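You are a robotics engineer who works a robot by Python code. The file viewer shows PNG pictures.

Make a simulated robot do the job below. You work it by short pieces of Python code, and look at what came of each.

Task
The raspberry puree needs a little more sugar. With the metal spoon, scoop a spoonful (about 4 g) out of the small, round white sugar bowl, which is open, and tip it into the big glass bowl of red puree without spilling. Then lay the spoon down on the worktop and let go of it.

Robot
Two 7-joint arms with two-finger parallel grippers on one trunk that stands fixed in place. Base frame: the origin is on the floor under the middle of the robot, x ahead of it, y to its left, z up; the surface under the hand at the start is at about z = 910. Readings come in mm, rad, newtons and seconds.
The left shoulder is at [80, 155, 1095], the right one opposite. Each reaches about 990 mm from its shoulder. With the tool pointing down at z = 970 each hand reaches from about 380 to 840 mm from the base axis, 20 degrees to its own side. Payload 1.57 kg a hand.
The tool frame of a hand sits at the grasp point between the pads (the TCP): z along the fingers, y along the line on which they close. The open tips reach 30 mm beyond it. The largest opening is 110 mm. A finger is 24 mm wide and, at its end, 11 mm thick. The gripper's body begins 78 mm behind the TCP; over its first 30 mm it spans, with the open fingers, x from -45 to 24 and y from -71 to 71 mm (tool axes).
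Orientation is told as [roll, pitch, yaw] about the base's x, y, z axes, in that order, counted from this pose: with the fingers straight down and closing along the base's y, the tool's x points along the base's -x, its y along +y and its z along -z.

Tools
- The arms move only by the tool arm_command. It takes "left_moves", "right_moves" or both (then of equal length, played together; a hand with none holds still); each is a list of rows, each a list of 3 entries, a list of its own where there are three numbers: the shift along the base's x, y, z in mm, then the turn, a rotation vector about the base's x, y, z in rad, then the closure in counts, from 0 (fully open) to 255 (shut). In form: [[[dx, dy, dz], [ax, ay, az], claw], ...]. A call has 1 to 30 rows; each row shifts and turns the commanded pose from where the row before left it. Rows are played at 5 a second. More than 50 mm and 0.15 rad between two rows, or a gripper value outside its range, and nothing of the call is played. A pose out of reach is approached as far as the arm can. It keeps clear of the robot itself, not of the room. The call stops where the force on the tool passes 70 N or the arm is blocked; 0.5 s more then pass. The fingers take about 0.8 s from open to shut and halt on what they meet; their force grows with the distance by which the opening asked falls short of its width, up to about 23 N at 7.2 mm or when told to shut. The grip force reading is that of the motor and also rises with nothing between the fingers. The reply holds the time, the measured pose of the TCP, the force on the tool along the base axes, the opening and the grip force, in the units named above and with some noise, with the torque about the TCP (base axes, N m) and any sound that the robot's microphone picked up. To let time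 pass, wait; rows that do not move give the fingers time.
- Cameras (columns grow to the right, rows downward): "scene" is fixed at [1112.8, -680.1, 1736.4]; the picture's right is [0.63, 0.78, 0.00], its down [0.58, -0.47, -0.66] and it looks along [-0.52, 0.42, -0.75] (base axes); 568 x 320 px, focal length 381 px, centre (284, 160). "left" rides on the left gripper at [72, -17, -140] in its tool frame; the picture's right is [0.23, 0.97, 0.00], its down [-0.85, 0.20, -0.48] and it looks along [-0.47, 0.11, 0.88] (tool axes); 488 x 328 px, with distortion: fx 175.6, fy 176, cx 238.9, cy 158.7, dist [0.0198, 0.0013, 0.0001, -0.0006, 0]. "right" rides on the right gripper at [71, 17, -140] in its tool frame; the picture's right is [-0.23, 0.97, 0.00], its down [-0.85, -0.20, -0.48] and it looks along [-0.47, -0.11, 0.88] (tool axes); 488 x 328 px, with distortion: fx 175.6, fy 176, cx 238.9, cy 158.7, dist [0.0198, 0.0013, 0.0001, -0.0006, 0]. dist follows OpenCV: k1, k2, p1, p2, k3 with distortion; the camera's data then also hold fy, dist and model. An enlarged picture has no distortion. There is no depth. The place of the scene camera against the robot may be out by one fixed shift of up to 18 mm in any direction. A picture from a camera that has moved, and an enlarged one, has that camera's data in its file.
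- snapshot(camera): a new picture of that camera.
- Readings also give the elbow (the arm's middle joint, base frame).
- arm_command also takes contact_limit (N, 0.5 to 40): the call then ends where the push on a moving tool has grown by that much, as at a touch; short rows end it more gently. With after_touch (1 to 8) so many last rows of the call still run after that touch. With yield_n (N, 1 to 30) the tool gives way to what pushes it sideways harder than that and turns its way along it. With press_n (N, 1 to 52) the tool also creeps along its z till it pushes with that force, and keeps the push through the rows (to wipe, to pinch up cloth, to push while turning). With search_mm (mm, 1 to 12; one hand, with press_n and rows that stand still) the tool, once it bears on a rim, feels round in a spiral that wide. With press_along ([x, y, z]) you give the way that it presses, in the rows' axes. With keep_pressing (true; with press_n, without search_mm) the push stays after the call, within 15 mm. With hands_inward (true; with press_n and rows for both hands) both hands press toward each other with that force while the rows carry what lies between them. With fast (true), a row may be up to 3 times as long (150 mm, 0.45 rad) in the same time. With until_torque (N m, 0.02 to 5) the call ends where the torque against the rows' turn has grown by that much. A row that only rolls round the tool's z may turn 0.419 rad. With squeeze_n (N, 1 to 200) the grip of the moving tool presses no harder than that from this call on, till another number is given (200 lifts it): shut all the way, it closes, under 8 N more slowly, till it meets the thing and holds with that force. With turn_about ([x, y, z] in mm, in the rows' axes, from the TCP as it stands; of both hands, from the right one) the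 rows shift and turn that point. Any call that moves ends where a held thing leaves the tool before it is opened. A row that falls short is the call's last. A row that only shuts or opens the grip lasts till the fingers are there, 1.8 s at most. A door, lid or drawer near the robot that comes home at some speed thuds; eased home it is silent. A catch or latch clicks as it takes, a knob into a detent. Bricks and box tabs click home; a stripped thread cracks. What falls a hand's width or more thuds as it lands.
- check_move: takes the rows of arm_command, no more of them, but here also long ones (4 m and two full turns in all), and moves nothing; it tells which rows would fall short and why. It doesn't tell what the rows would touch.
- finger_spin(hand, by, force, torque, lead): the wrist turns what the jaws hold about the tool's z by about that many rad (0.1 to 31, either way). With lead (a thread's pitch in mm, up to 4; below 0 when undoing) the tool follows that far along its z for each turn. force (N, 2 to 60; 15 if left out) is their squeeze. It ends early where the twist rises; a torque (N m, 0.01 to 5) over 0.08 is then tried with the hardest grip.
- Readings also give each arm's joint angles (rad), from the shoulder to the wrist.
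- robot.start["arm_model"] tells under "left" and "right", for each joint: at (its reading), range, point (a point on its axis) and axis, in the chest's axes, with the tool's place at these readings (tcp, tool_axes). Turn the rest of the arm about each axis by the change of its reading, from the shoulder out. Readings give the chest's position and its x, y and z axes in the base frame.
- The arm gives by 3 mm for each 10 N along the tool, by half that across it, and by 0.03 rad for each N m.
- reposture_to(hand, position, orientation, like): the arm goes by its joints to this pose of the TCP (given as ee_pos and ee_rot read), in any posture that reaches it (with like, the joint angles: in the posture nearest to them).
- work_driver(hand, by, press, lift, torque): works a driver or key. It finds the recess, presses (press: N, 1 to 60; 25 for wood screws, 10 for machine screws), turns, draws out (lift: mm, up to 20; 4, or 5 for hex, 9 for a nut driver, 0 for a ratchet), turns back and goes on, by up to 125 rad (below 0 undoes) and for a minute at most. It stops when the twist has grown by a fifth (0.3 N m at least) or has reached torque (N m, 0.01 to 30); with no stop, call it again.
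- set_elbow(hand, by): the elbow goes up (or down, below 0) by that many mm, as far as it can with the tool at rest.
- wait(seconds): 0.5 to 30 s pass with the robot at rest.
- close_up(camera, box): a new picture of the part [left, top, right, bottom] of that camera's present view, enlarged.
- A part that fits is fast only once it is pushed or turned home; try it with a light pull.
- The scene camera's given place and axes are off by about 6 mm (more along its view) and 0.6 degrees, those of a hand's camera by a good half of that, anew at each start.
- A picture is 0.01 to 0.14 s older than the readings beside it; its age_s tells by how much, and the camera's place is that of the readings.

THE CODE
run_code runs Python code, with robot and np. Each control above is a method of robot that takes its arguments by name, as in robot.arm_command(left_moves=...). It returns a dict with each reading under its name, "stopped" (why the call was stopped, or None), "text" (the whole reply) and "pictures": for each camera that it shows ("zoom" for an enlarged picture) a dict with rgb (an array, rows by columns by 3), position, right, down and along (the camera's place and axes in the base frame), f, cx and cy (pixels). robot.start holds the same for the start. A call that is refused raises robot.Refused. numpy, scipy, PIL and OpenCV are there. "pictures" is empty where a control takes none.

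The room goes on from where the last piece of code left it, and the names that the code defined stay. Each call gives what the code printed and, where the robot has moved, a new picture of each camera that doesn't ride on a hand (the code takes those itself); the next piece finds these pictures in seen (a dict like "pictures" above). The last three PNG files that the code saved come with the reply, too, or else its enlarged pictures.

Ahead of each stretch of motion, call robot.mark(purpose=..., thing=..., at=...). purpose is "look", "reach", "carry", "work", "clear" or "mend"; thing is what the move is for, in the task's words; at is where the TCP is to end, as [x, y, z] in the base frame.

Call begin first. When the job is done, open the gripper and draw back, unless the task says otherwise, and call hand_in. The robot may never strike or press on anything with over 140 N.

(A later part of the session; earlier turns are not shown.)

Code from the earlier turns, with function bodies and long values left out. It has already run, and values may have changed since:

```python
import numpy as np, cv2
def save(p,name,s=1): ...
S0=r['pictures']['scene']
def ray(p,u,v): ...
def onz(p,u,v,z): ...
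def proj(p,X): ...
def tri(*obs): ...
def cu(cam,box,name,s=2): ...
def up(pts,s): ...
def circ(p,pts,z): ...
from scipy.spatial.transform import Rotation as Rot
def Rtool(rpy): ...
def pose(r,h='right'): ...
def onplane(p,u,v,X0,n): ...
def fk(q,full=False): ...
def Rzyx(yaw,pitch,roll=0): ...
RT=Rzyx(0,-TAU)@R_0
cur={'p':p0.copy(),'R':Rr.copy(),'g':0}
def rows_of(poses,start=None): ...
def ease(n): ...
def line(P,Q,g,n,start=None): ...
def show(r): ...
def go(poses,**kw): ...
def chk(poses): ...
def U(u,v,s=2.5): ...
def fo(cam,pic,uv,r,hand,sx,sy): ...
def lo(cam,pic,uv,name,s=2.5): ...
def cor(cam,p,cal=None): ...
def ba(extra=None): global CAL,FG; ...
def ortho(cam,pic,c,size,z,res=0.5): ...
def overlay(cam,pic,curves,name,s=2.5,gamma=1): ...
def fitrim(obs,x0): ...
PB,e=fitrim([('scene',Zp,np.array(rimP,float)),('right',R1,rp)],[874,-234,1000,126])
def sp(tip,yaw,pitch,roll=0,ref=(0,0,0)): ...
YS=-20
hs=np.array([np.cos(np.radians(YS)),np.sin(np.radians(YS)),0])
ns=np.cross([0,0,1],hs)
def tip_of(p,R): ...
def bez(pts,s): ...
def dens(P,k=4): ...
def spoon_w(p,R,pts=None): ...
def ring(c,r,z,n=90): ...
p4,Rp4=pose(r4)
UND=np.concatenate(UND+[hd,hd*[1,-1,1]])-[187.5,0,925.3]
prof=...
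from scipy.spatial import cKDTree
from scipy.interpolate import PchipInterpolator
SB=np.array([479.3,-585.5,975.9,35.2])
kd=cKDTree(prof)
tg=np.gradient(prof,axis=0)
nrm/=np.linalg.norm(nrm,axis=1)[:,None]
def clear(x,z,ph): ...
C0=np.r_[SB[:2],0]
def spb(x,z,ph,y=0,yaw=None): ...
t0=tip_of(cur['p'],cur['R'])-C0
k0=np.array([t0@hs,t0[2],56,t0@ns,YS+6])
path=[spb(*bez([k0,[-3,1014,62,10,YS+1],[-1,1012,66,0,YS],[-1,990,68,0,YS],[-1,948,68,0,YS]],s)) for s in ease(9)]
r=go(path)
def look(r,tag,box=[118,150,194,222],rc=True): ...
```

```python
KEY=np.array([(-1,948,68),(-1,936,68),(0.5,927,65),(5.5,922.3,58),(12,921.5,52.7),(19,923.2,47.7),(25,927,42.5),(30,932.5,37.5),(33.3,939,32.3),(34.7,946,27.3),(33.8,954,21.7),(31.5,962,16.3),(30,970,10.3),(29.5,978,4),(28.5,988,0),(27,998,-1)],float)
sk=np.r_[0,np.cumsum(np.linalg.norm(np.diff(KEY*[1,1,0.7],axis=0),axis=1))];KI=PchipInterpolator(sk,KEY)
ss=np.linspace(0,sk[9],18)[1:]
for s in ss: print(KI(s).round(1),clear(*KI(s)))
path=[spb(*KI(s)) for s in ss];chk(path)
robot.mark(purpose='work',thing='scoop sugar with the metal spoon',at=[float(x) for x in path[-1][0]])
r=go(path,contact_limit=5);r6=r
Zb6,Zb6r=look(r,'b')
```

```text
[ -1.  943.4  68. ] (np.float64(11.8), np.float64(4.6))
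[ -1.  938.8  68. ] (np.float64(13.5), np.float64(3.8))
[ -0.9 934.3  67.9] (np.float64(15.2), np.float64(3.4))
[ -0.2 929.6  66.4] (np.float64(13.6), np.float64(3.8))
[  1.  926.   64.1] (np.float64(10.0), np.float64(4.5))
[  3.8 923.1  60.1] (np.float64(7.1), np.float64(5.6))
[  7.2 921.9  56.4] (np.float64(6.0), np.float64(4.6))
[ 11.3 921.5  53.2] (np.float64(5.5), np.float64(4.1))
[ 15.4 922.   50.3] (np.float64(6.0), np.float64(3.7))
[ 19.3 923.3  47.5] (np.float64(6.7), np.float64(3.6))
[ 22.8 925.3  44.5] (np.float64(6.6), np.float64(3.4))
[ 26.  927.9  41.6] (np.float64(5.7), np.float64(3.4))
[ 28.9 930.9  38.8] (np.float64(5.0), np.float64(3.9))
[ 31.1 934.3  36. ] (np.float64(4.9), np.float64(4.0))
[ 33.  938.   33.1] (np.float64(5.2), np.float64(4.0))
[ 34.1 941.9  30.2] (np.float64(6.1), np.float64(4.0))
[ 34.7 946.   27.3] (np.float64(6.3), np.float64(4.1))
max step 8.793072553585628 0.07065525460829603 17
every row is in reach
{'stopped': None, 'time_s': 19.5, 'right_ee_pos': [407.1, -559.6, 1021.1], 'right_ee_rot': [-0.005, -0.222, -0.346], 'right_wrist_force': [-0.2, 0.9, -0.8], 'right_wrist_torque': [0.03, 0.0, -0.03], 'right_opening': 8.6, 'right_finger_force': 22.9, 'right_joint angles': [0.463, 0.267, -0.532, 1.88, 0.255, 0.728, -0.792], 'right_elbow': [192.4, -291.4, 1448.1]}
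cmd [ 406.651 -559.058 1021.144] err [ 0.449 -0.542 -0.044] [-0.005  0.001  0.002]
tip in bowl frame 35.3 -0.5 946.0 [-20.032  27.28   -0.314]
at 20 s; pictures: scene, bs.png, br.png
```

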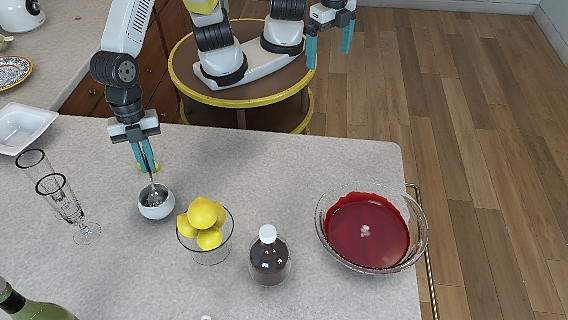

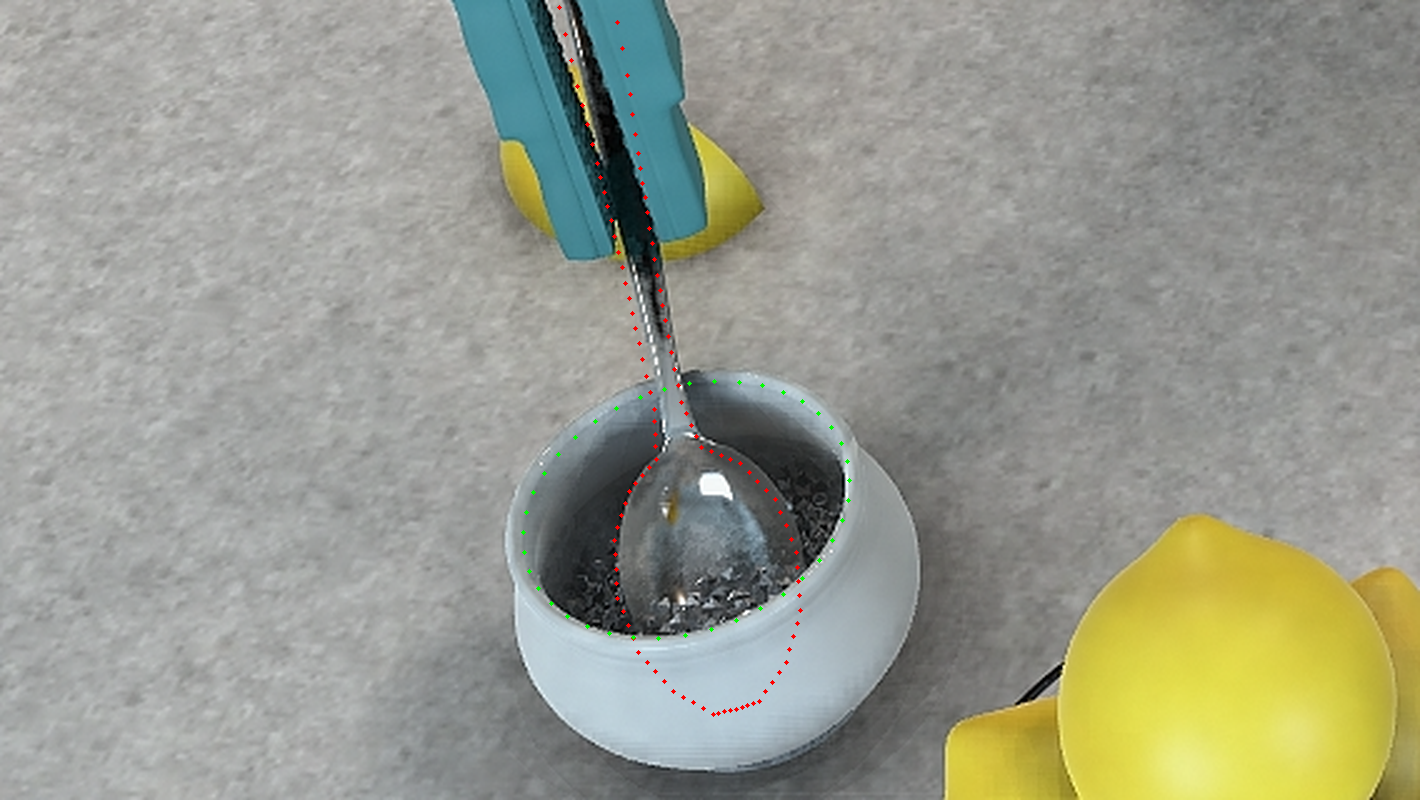

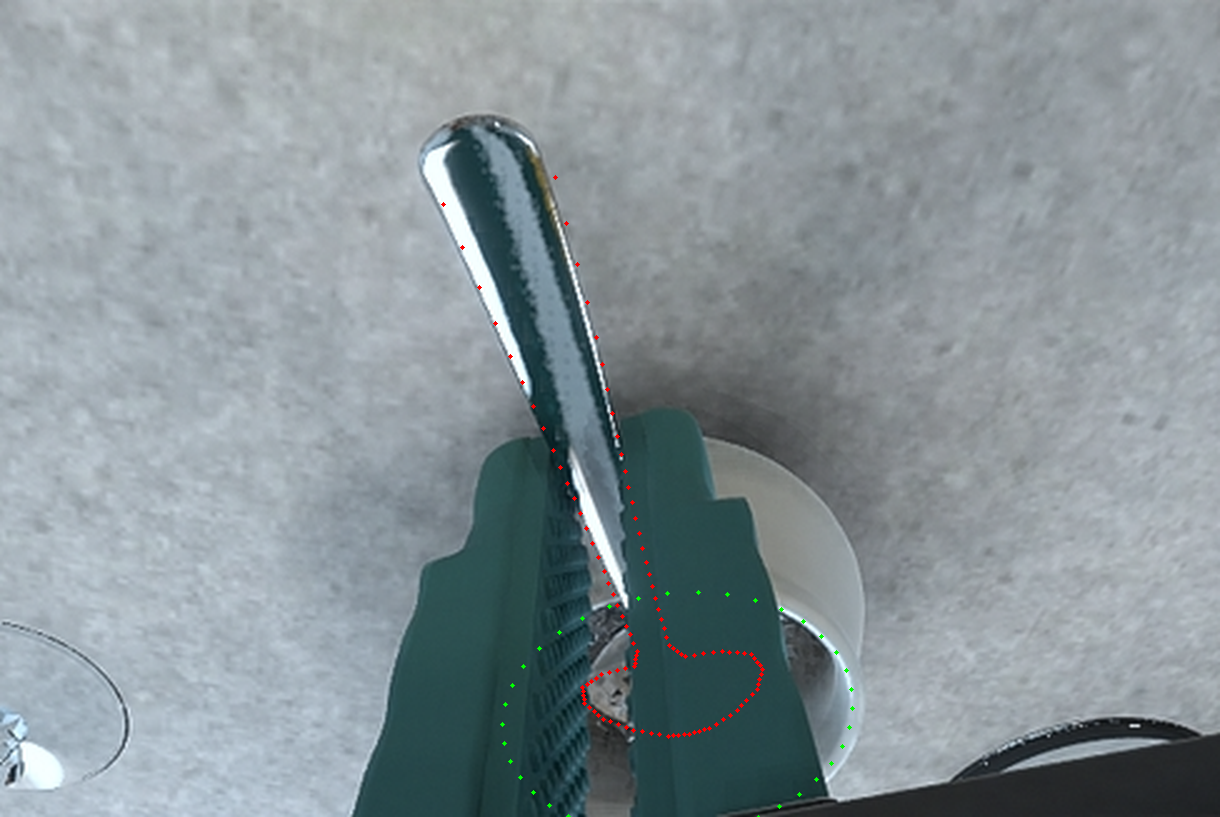

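```python
ss=sk[9]+(sk[14]-sk[9])*(0.5*ease(11)+0.5*np.arange(1,12)/11)
print([clear(*KI(s)) for s in ss])
path=[spb(*KI(s)) for s in ss]
robot.mark(purpose='work',thing='lift the spoonful of sugar out of the sugar bowl',at=[float(x) for x in path[-1][0]])
r=go(path);r7=r
Zc,Zcr=look(r,'c')
Zc2=cu('scene',[132,178,176,214],'c2.png',2.5)
```

```text
[(np.float64(6.4), np.float64(4.0)), (np.float64(6.1), np.float64(3.9)), (np.float64(5.4), np.float64(3.9)), (np.float64(5.1), np.float64(4.1)), (np.float64(4.6), np.float64(4.0)), (np.float64(4.3), np.float64(4.0)), (np.float64(5.0), np.float64(4.0)), (np.float64(6.3), np.float64(4.6)), (np.float64(8.8), np.float64(6.2)), (np.float64(11.5), np.float64(8.1)), (np.float64(13.4), np.float64(10.0))]
{'stopped': None, 'time_s': 23.0, 'right_ee_pos': [379.3, -551.2, 1005.4], 'right_ee_rot': [0.006, -0.7, -0.358], 'right_wrist_force': [-0.4, 0.1, -0.2], 'right_wrist_torque': [0.02, 0.07, 0.0], 'right_opening': 8.6, 'right_finger_force': 22.7, 'right_joint angles': [0.909, 0.145, -0.244, 2.272, 1.456, 0.461, -2.121], 'right_elbow': [132.3, -292.4, 1457.8]}
cmd [ 380.162 -549.417 1003.4  ] err [-0.862 -1.783  2.   ] [ 0.004 -0.003 -0.005]
tip in bowl frame 28.3 -2.6 990.3 [-20.291  -0.108   0.263]
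at 23 s; pictures: scene, cs.png, cr.png, c2.png
```

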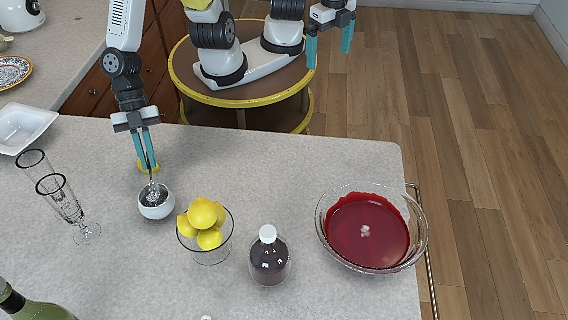

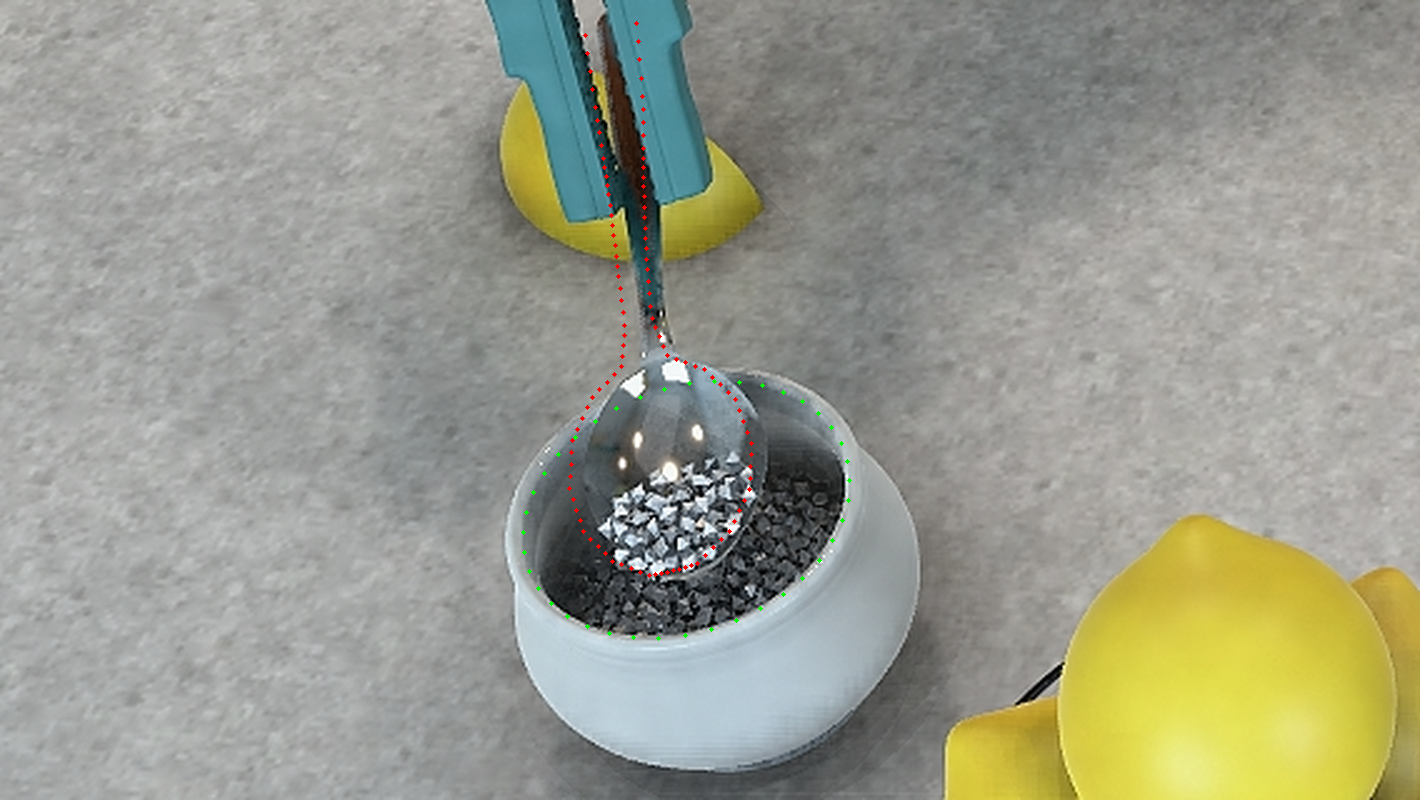

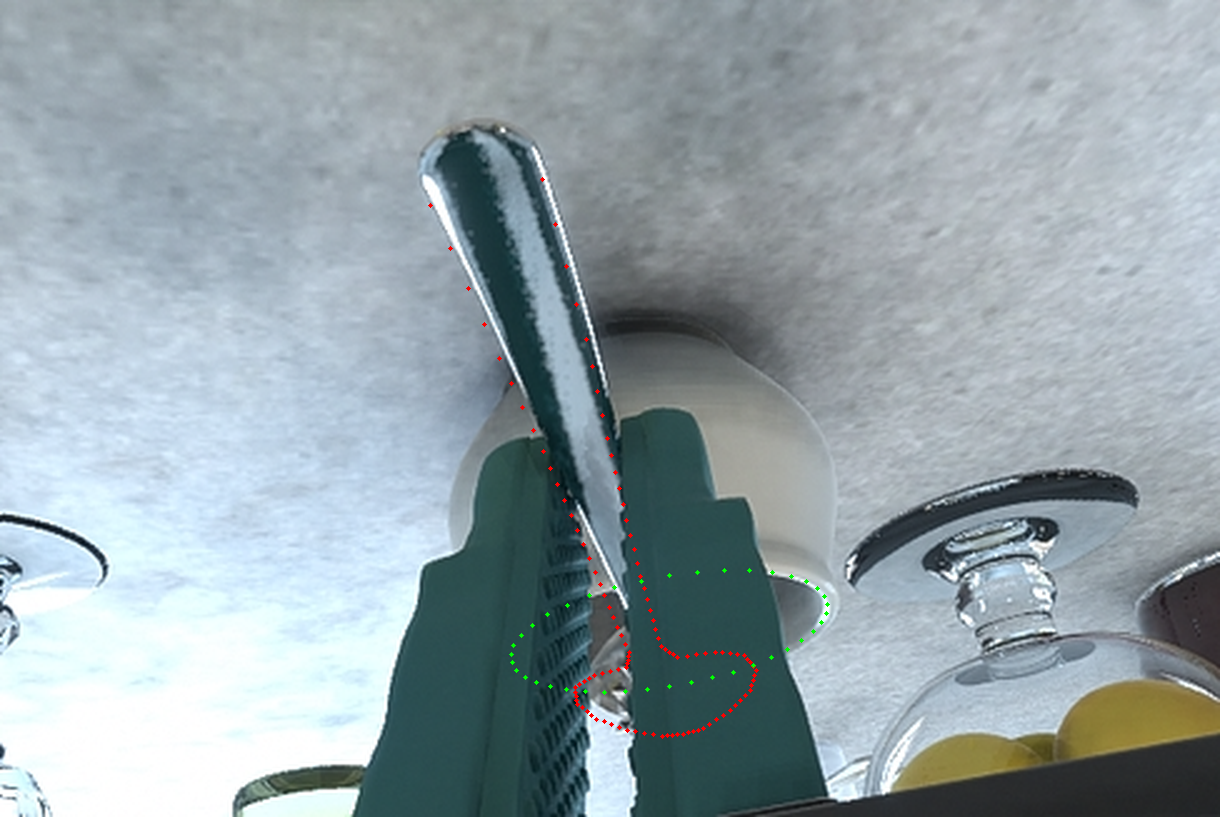

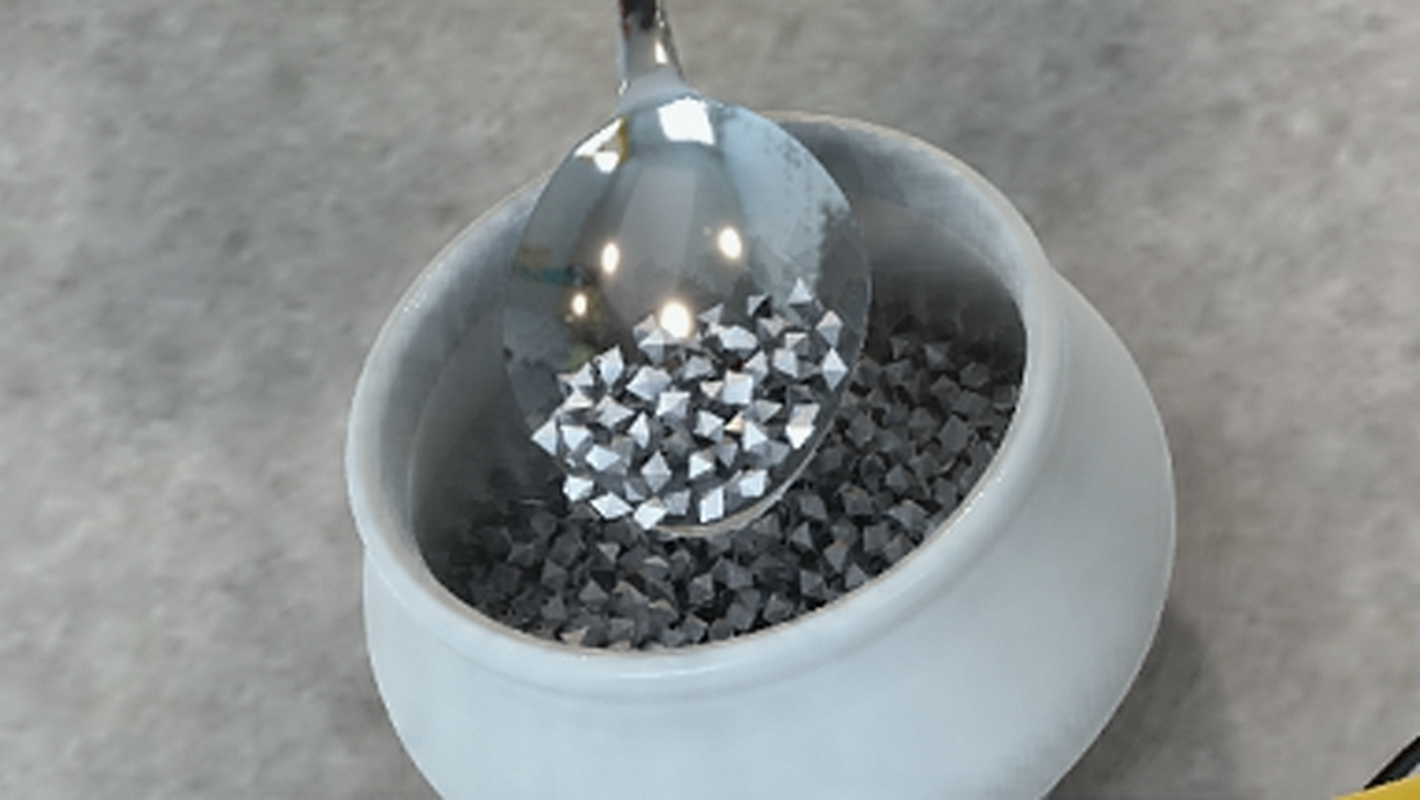

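```python
ims=[]
for i in range(6):
    Zq=robot.close_up(camera='scene',box=[143,190,166,205])['pictures']['zoom'];ims.append(Zq['rgb'].astype(float))
av=np.mean(ims,0);Zq=dict(Zq);Zq['rgb']=np.clip(255*(av/255)**0.75,0,255).astype(np.uint8);save(Zq,'q.png',2.5)
p7,Rp7=pose(r7);tp=tip_of(p7,Rp7);q=cor('scene',Zq);print('px per mm',2.5*q['f']/((tp-q['position'])@q['along']))
Zq2=cu('right',[228,158,254,182],'q2.png',2.5)
Lq=robot.snapshot(camera='left')['pictures']['left'];print(proj(cor('left',Lq),[tp,[560,-450,1030],[620,-380,1040],[700,-320,1045],[760,-290,1045]]));save(Lq,'lq.png',2)
```

```text
px per mm 16.776753938437185
[[-144.585    8.616]
 [ -25.974   82.702]
 [  35.58   131.657]
 [  82.46   177.197]
 [ 103.735  202.29 ]]
at 23 s; pictures: q.png, q2.png, lq.png
```

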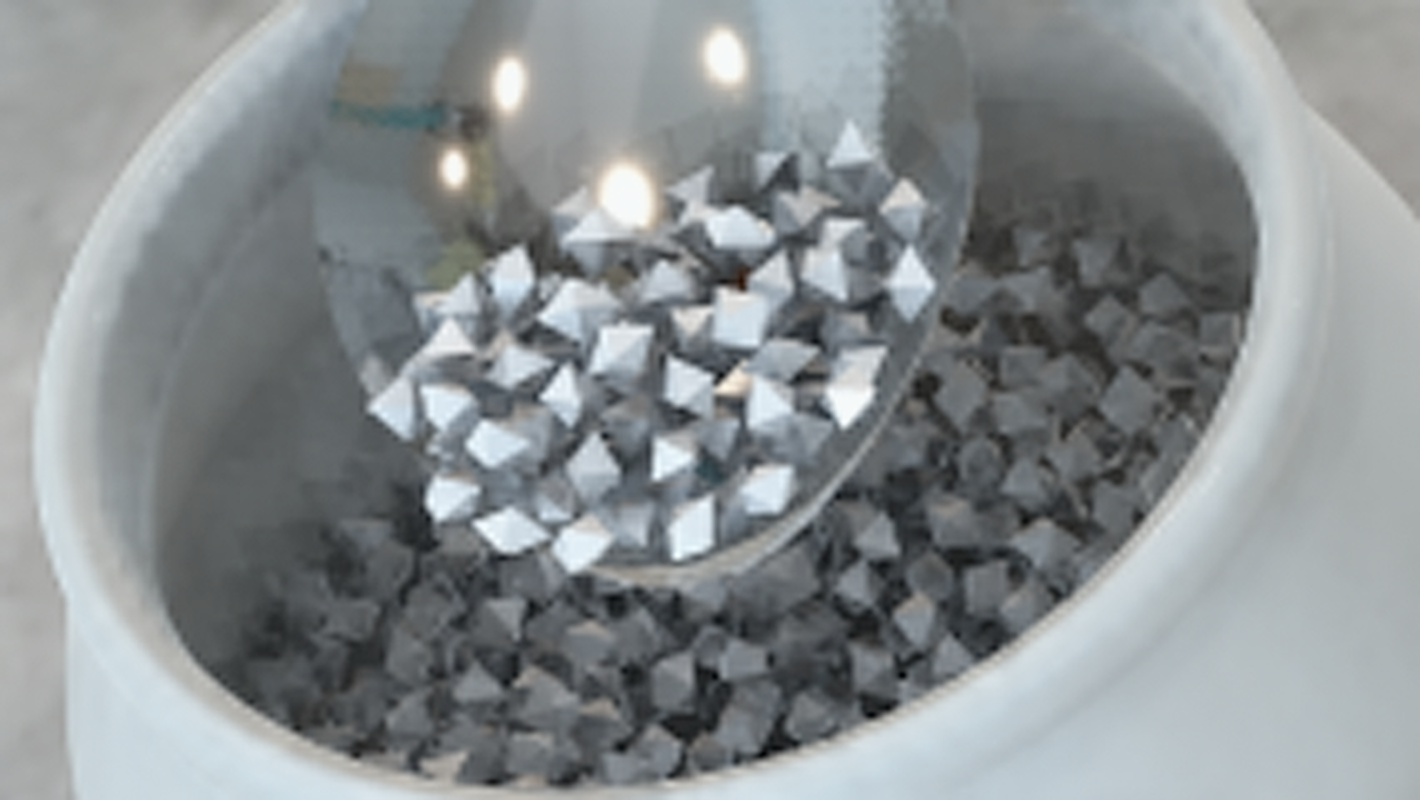

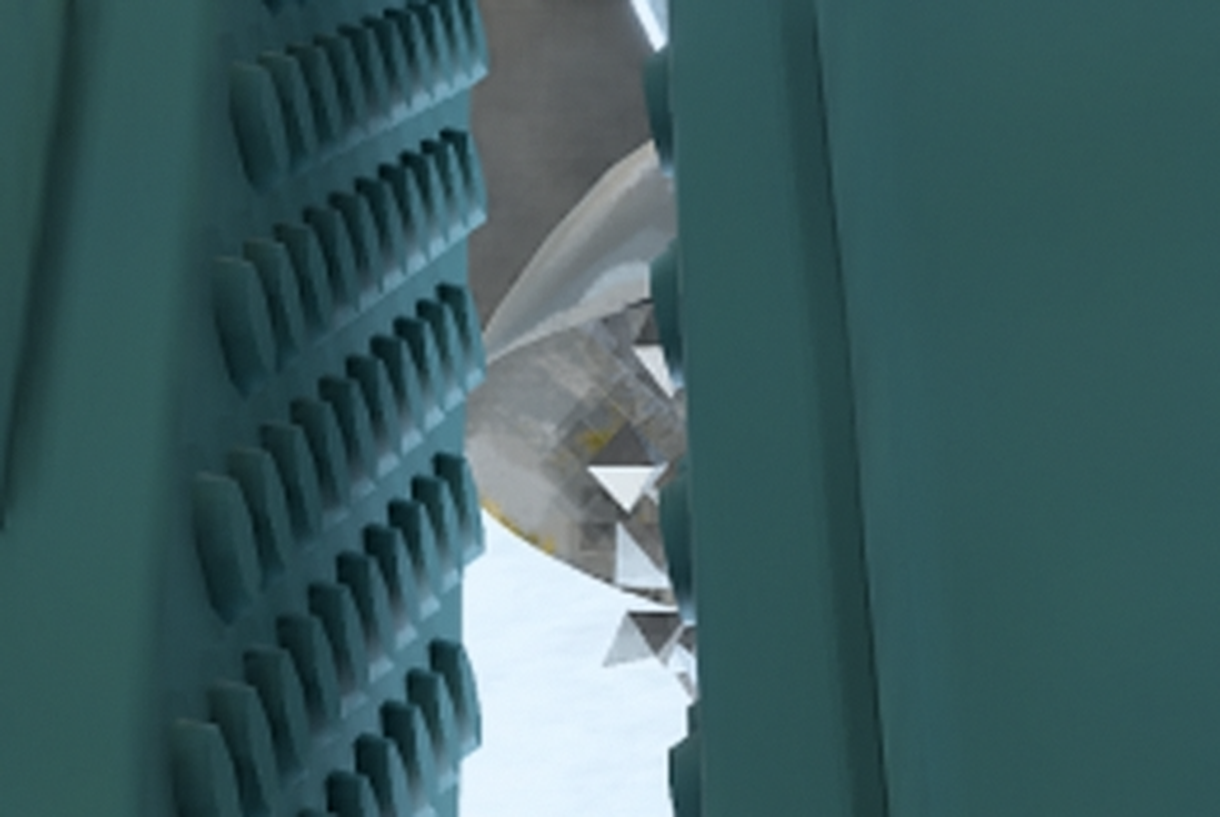

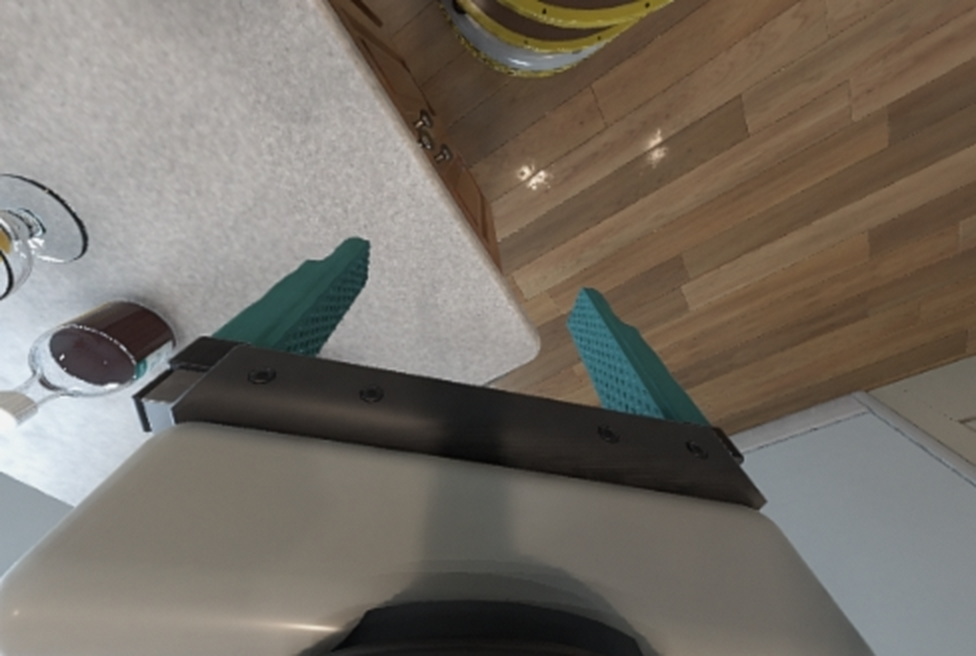

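```python
BC=np.array([-30.,0,-4])   # middle of the spoon's hollow, from the tip
def spc(B,yaw,pitch,roll=0): return sp(B,yaw,pitch,roll,ref=BC)
def ik(q,P,R,it=30):
    q=q.copy()
    for _ in range(it):
        p,Rt=fk(q);e=np.r_[(P-p)/300,Rot.from_matrix(R@Rt.T).as_rotvec()]
        if np.linalg.norm(e)<1e-4:break
        J=np.zeros((6,7))
        for i in range(7):
            d=q.copy();d[i]+=1e-5;p2_,R2=fk(d);J[:,i]=np.r_[(p2_-p)/300,Rot.from_matrix(R2@Rt.T).as_rotvec()]/1e-5
        q+=J.T@np.linalg.solve(J@J.T+1e-4*np.eye(6),e)
    return q
def box(x,y,z,n=5): return np.array(np.meshgrid(np.linspace(*x,n),np.linspace(*y,n),np.linspace(*z,n))).reshape(3,-1).T
HAND=np.r_[box((-12,12),(-24,24),(-78,30),7),box((-45,24),(-20,20),(-125,-78)),box((-28,28),(-75,75),(-135,-78),7),box((45,100),(-10,45),(-175,-125)),box((-45,45),(-45,45),(-290,-135))]
def cyl(W,c,r,top):
    dr=np.hypot(W[:,0]-c[0],W[:,1]-c[1])-r;dz=W[:,2]-top
    return np.where((dr<0)&(dz<0),np.maximum(dr,dz),np.hypot(np.maximum(dr,0),np.maximum(dz,0))).min()
def pbowl(W):
    rr=np.hypot(W[:,0]-PB[0],W[:,1]-PB[1]);pr=dens(np.array([(0,953),(93,953),(108,980),(117,1006),(127,1006),(115,970),(95,930)],float),10)
    return cKDTree(pr).query(np.c_[rr,W[:,2]])[0].min()
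def audit(path,q):
    for P,R,g in path:
        q=ik(q,P,R);W=np.r_[P+HAND@R.T,spoon_w(P,R,UND)];pts=fk(q,True)[2];fa=np.linspace(pts[3],pts[5],12)
        lh=min(np.hypot(fa[:,0]-511,np.maximum(np.abs(fa[:,1]+51)-75,0)))-50
        print(P.round(),q.round(2),'lemon %d bottle %d pbowl %d sugar %d table %d left %d'%(cyl(W,(653,-540),66,1095),cyl(W,(784,-460),45,1070),pbowl(W),cyl(W,SB,40,977),W[:,2].min()-909,lh))
    return q
Bs=tip_of(cur['p'],cur['R'])+Rzyx(YS,0)@BC;print(Bs)
BP=np.array([858.,-236,1052])
KC=np.array([[*Bs,YS,0],[Bs[0],Bs[1]+1,1003,-18,-4],[Bs[0]+4,Bs[1]+12,1024,-13,-8],[505,-505,1048,0,-8],[570,-405,1056,14,-8],[700,-305,1056,22,-8],[800,-258,1054,24,-7],[*BP,24,-5]])
from scipy.interpolate import CubicSpline
dd=np.r_[0,np.cumsum(np.linalg.norm(np.diff(KC[:,:3],axis=0),axis=1))];CS=PchipInterpolator(dd,KC)
t=np.arange(1,29)/28;sm=t**3*(10-15*t+6*t*t)*0.5+0.5*t*t*(3-2*t)
carry=[spc(k[:3],k[3],k[4]) for k in CS(sm*dd[-1])]
q=audit(carry,np.array(r7['right_joint angles']));chk(carry)
KP=np.array([[*BP,24,-5,0],[858,-236,1036,18,10,20],[858,-236,1018,8,22,48],[858,-236,1010,-3,29,76],[858,-236,1010,-14,30,104]])
PS=PchipInterpolator(np.linspace(0,1,5),KP)
pour=[spc(k[:3],*k[3:]) for k in PS(ease(20))]
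q2=audit(pour,q)
```

```text
[ 477.89  -584.987  984.   ]
[ 380. -550. 1004.] [ 0.9   0.15 -0.24  2.27  1.46  0.46 -2.12] lemon 88 bottle 260 pbowl 377 sugar -3 table 64 left 365
[ 380. -550. 1007.] [ 0.91  0.15 -0.24  2.27  1.48  0.47 -2.15] lemon 88 bottle 260 pbowl 377 sugar 0 table 67 left 366
[ 379. -551. 1011.] [ 0.92  0.14 -0.24  2.27  1.51  0.5  -2.2 ] lemon 87 bottle 260 pbowl 377 sugar 7 table 71 left 368
[ 378. -552. 1017.] [ 0.94  0.14 -0.25  2.27  1.52  0.56 -2.25] lemon 87 bottle 259 pbowl 375 sugar 17 table 78 left 370
[ 378. -551. 1025.] [ 0.97  0.15 -0.26  2.27  1.52  0.64 -2.3 ] lemon 82 bottle 254 pbowl 369 sugar 29 table 87 left 373
[ 381. -546. 1034.] [ 0.97  0.14 -0.26  2.25  1.44  0.69 -2.27] lemon 76 bottle 245 pbowl 359 sugar 39 table 95 left 374
[ 385. -535. 1042.] [ 0.97  0.12 -0.26  2.24  1.37  0.72 -2.23] lemon 68 bottle 233 pbowl 344 sugar 47 table 104 left 374
[ 392. -518. 1049.] [ 0.95  0.11 -0.25  2.23  1.3   0.75 -2.21] lemon 61 bottle 219 pbowl 323 sugar 58 table 111 left 374
[ 402. -501. 1053.] [ 0.94  0.1  -0.24  2.23  1.26  0.77 -2.2 ] lemon 56 bottle 205 pbowl 300 sugar 67 table 115 left 373
[ 416. -483. 1057.] [ 0.91  0.09 -0.21  2.23  1.23  0.78 -2.19] lemon 55 bottle 189 pbowl 274 sugar 73 table 118 left 368
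[ 433. -463. 1059.] [ 0.88  0.1  -0.19  2.22  1.2   0.78 -2.18] lemon 59 bottle 172 pbowl 246 sugar 83 table 120 left 360
[ 455. -442. 1060.] [ 0.84  0.1  -0.15  2.21  1.19  0.77 -2.16] lemon 66 bottle 156 pbowl 216 sugar 99 table 122 left 348
[ 478. -422. 1061.] [ 0.8   0.12 -0.12  2.2   1.19  0.75 -2.14] lemon 77 bottle 143 pbowl 186 sugar 118 table 122 left 333
[ 504. -403. 1061.] [ 0.76  0.14 -0.08  2.18  1.2   0.71 -2.11] lemon 89 bottle 130 pbowl 156 sugar 126 table 122 left 313
[ 532. -384. 1061.] [ 0.71  0.17 -0.05  2.15  1.2   0.68 -2.08] lemon 94 bottle 120 pbowl 125 sugar 132 table 122 left 291
[ 562. -367. 1061.] [ 0.66  0.2  -0.01  2.1   1.2   0.64 -2.04] lemon 79 bottle 114 pbowl 96 sugar 144 table 122 left 269
[ 590. -351. 1061.] [ 0.62  0.24  0.01  2.05  1.19  0.6  -1.99] lemon 68 bottle 111 pbowl 70 sugar 159 table 122 left 248
[ 618. -337. 1061.] [ 0.57  0.28  0.03  2.    1.17  0.57 -1.94] lemon 62 bottle 112 pbowl 51 sugar 166 table 122 left 229
[ 645. -325. 1061.] [ 0.53  0.33  0.04  1.94  1.13  0.55 -1.87] lemon 60 bottle 116 pbowl 39 sugar 176 table 122 left 212
[ 670. -315. 1061.] [ 0.48  0.37  0.04  1.87  1.09  0.53 -1.8 ] lemon 60 bottle 109 pbowl 36 sugar 188 table 122 left 197
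[ 692. -306. 1061.] [ 0.44  0.41  0.03  1.81  1.04  0.52 -1.73] lemon 64 bottle 95 pbowl 38 sugar 199 table 122 left 184
[ 711. -298. 1061.] [ 0.4   0.44  0.01  1.76  1.    0.52 -1.66] lemon 70 bottle 84 pbowl 40 sugar 211 table 122 left 172
[ 727. -291. 1061.] [ 0.36  0.47 -0.01  1.7   0.96  0.52 -1.59] lemon 76 bottle 76 pbowl 30 sugar 221 table 122 left 163
[ 740. -287. 1061.] [ 0.32  0.5  -0.03  1.66  0.93  0.52 -1.54] lemon 82 bottle 70 pbowl 26 sugar 230 table 122 left 154
[ 750. -283. 1062.] [ 0.29  0.52 -0.05  1.62  0.9   0.53 -1.49] lemon 87 bottle 66 pbowl 26 sugar 237 table 123 left 148
[ 757. -281. 1062.] [ 0.28  0.53 -0.06  1.6   0.88  0.54 -1.46] lemon 91 bottle 64 pbowl 26 sugar 242 table 123 left 143
[ 761. -279. 1062.] [ 0.27  0.54 -0.07  1.58  0.87  0.54 -1.45] lemon 93 bottle 63 pbowl 26 sugar 245 table 123 left 141
[ 762. -279. 1062.] [ 0.26  0.54 -0.07  1.58  0.87  0.54 -1.44] lemon 94 bottle 63 pbowl 26 sugar 246 table 123 left 140
max step 34.13133491340951 0.07193629930338863 28
every row is in reach
[ 762. -279. 1063.] [ 0.25  0.54 -0.08  1.57  0.85  0.56 -1.42] lemon 94 bottle 63 pbowl 27 sugar 247 table 123 left 140
[ 762. -278. 1064.] [ 0.23  0.55 -0.11  1.54  0.82  0.6  -1.35] lemon 95 bottle 63 pbowl 28 sugar 251 table 124 left 137
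[ 762. -278. 1066.] [ 0.2   0.57 -0.16  1.49  0.77  0.66 -1.25] lemon 97 bottle 63 pbowl 28 sugar 258 table 124 left 133
[ 763. -277. 1068.] [ 0.17  0.59 -0.2   1.43  0.72  0.75 -1.14] lemon 98 bottle 63 pbowl 28 sugar 266 table 124 left 130
[ 764. -276. 1070.] [ 0.15  0.62 -0.24  1.35  0.69  0.86 -1.02] lemon 99 bottle 63 pbowl 28 sugar 275 table 120 left 126
[ 765. -274. 1071.] [ 0.15  0.66 -0.26  1.27  0.68  0.97 -0.89] lemon 99 bottle 63 pbowl 28 sugar 284 table 116 left 124
[ 766. -272. 1072.] [ 0.16  0.71 -0.28  1.17  0.69  1.09 -0.76] lemon 97 bottle 60 pbowl 27 sugar 293 table 111 left 123
[ 768. -269. 1072.] [ 0.18  0.76 -0.28  1.09  0.72  1.19 -0.62] lemon 93 bottle 54 pbowl 26 sugar 296 table 105 left 126
[ 769. -266. 1070.] [ 0.21  0.8  -0.28  1.04  0.78  1.27 -0.48] lemon 89 bottle 46 pbowl 24 sugar 288 table 98 left 132
[ 769. -263. 1069.] [ 0.24  0.82 -0.26  1.04  0.85  1.3  -0.36] lemon 88 bottle 41 pbowl 23 sugar 279 table 93 left 139
[ 770. -260. 1068.] [ 0.26  0.81 -0.24  1.08  0.94  1.29 -0.27] lemon 85 bottle 43 pbowl 24 sugar 272 table 88 left 147
[ 770. -256. 1067.] [ 0.28  0.8  -0.22  1.16  1.03  1.25 -0.2 ] lemon 66 bottle 50 pbowl 25 sugar 264 table 83 left 154
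[ 769. -252. 1065.] [ 0.31  0.77 -0.19  1.27  1.14  1.19 -0.17] lemon 45 bottle 53 pbowl 26 sugar 238 table 80 left 162
[ 768. -248. 1064.] [ 0.33  0.74 -0.15  1.39  1.27  1.13 -0.19] lemon 28 bottle 66 pbowl 26 sugar 204 table 80 left 170
[ 766. -244. 1062.] [ 0.36  0.72 -0.11  1.49  1.4   1.07 -0.24] lemon 28 bottle 76 pbowl 27 sugar 176 table 79 left 175
[ 765. -240. 1061.] [ 0.38  0.7  -0.07  1.59  1.54  1.03 -0.3 ] lemon 43 bottle 83 pbowl 27 sugar 159 table 79 left 177
[ 765. -237. 1060.] [ 0.4   0.69 -0.03  1.66  1.67  1.01 -0.37] lemon 54 bottle 87 pbowl 26 sugar 151 table 79 left 177
[ 764. -234. 1059.] [ 0.41  0.69 -0.01  1.71  1.77  1.   -0.42] lemon 60 bottle 91 pbowl 25 sugar 150 table 79 left 175
[ 764. -233. 1058.] [ 0.42  0.69  0.01  1.75  1.84  1.   -0.46] lemon 63 bottle 94 pbowl 25 sugar 153 table 78 left 173
[ 764. -232. 1058.] [ 0.42  0.69  0.01  1.76  1.87  1.   -0.47] lemon 65 bottle 95 pbowl 24 sugar 154 table 78 left 172
at 23 s; pictures: scene
```

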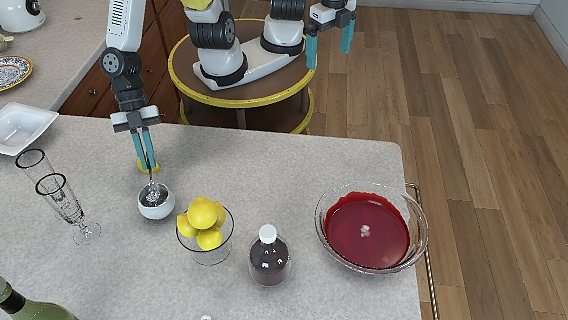

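```python
KC[-3:,3]=[19,20,20];CS=PchipInterpolator(dd,KC)
carry=[spc(k[:3],k[3],k[4]) for k in CS(sm*dd[-1])]
robot.mark(purpose='carry',thing='spoonful of sugar to the glass bowl of puree',at=[float(x) for x in carry[-1][0]])
r=go(carry);r8=r
p8,Rp8=pose(r8);u,v=proj(cor('scene',S0),tip_of(p8,Rp8)+Rp8@RT.T@BC)[0];print(u,v)
Zd=cu('scene',[int(u-24),int(v-16),int(u+24),int(v+16)],'d.png',2.5)
Zd2=cu('scene',[100,140,330,270],'d2.png',2.5)
Zd3=cu('right',[170,70,310,190],'d3.png',2)
```

```text
{'stopped': None, 'time_s': 29.3, 'right_ee_pos': [759.0, -272.1, 1061.9], 'right_ee_rot': [-0.002, -0.785, 0.349], 'right_wrist_force': [-0.1, -0.4, -0.6], 'right_wrist_torque': [-0.03, 0.05, -0.01], 'right_opening': 8.7, 'right_finger_force': 23.1, 'right_joint angles': [0.218, 0.504, -0.093, 1.642, 0.894, 0.464, -1.405], 'right_elbow': [295.9, -256.9, 1407.0]}
cmd [ 759.055 -272.013 1062.262] err [-0.055 -0.087 -0.362] [-0.001 -0.    -0.001]
370.8333010005229 203.31812739944604
at 29 s; pictures: scene, d.png, d2.png, d3.png
```

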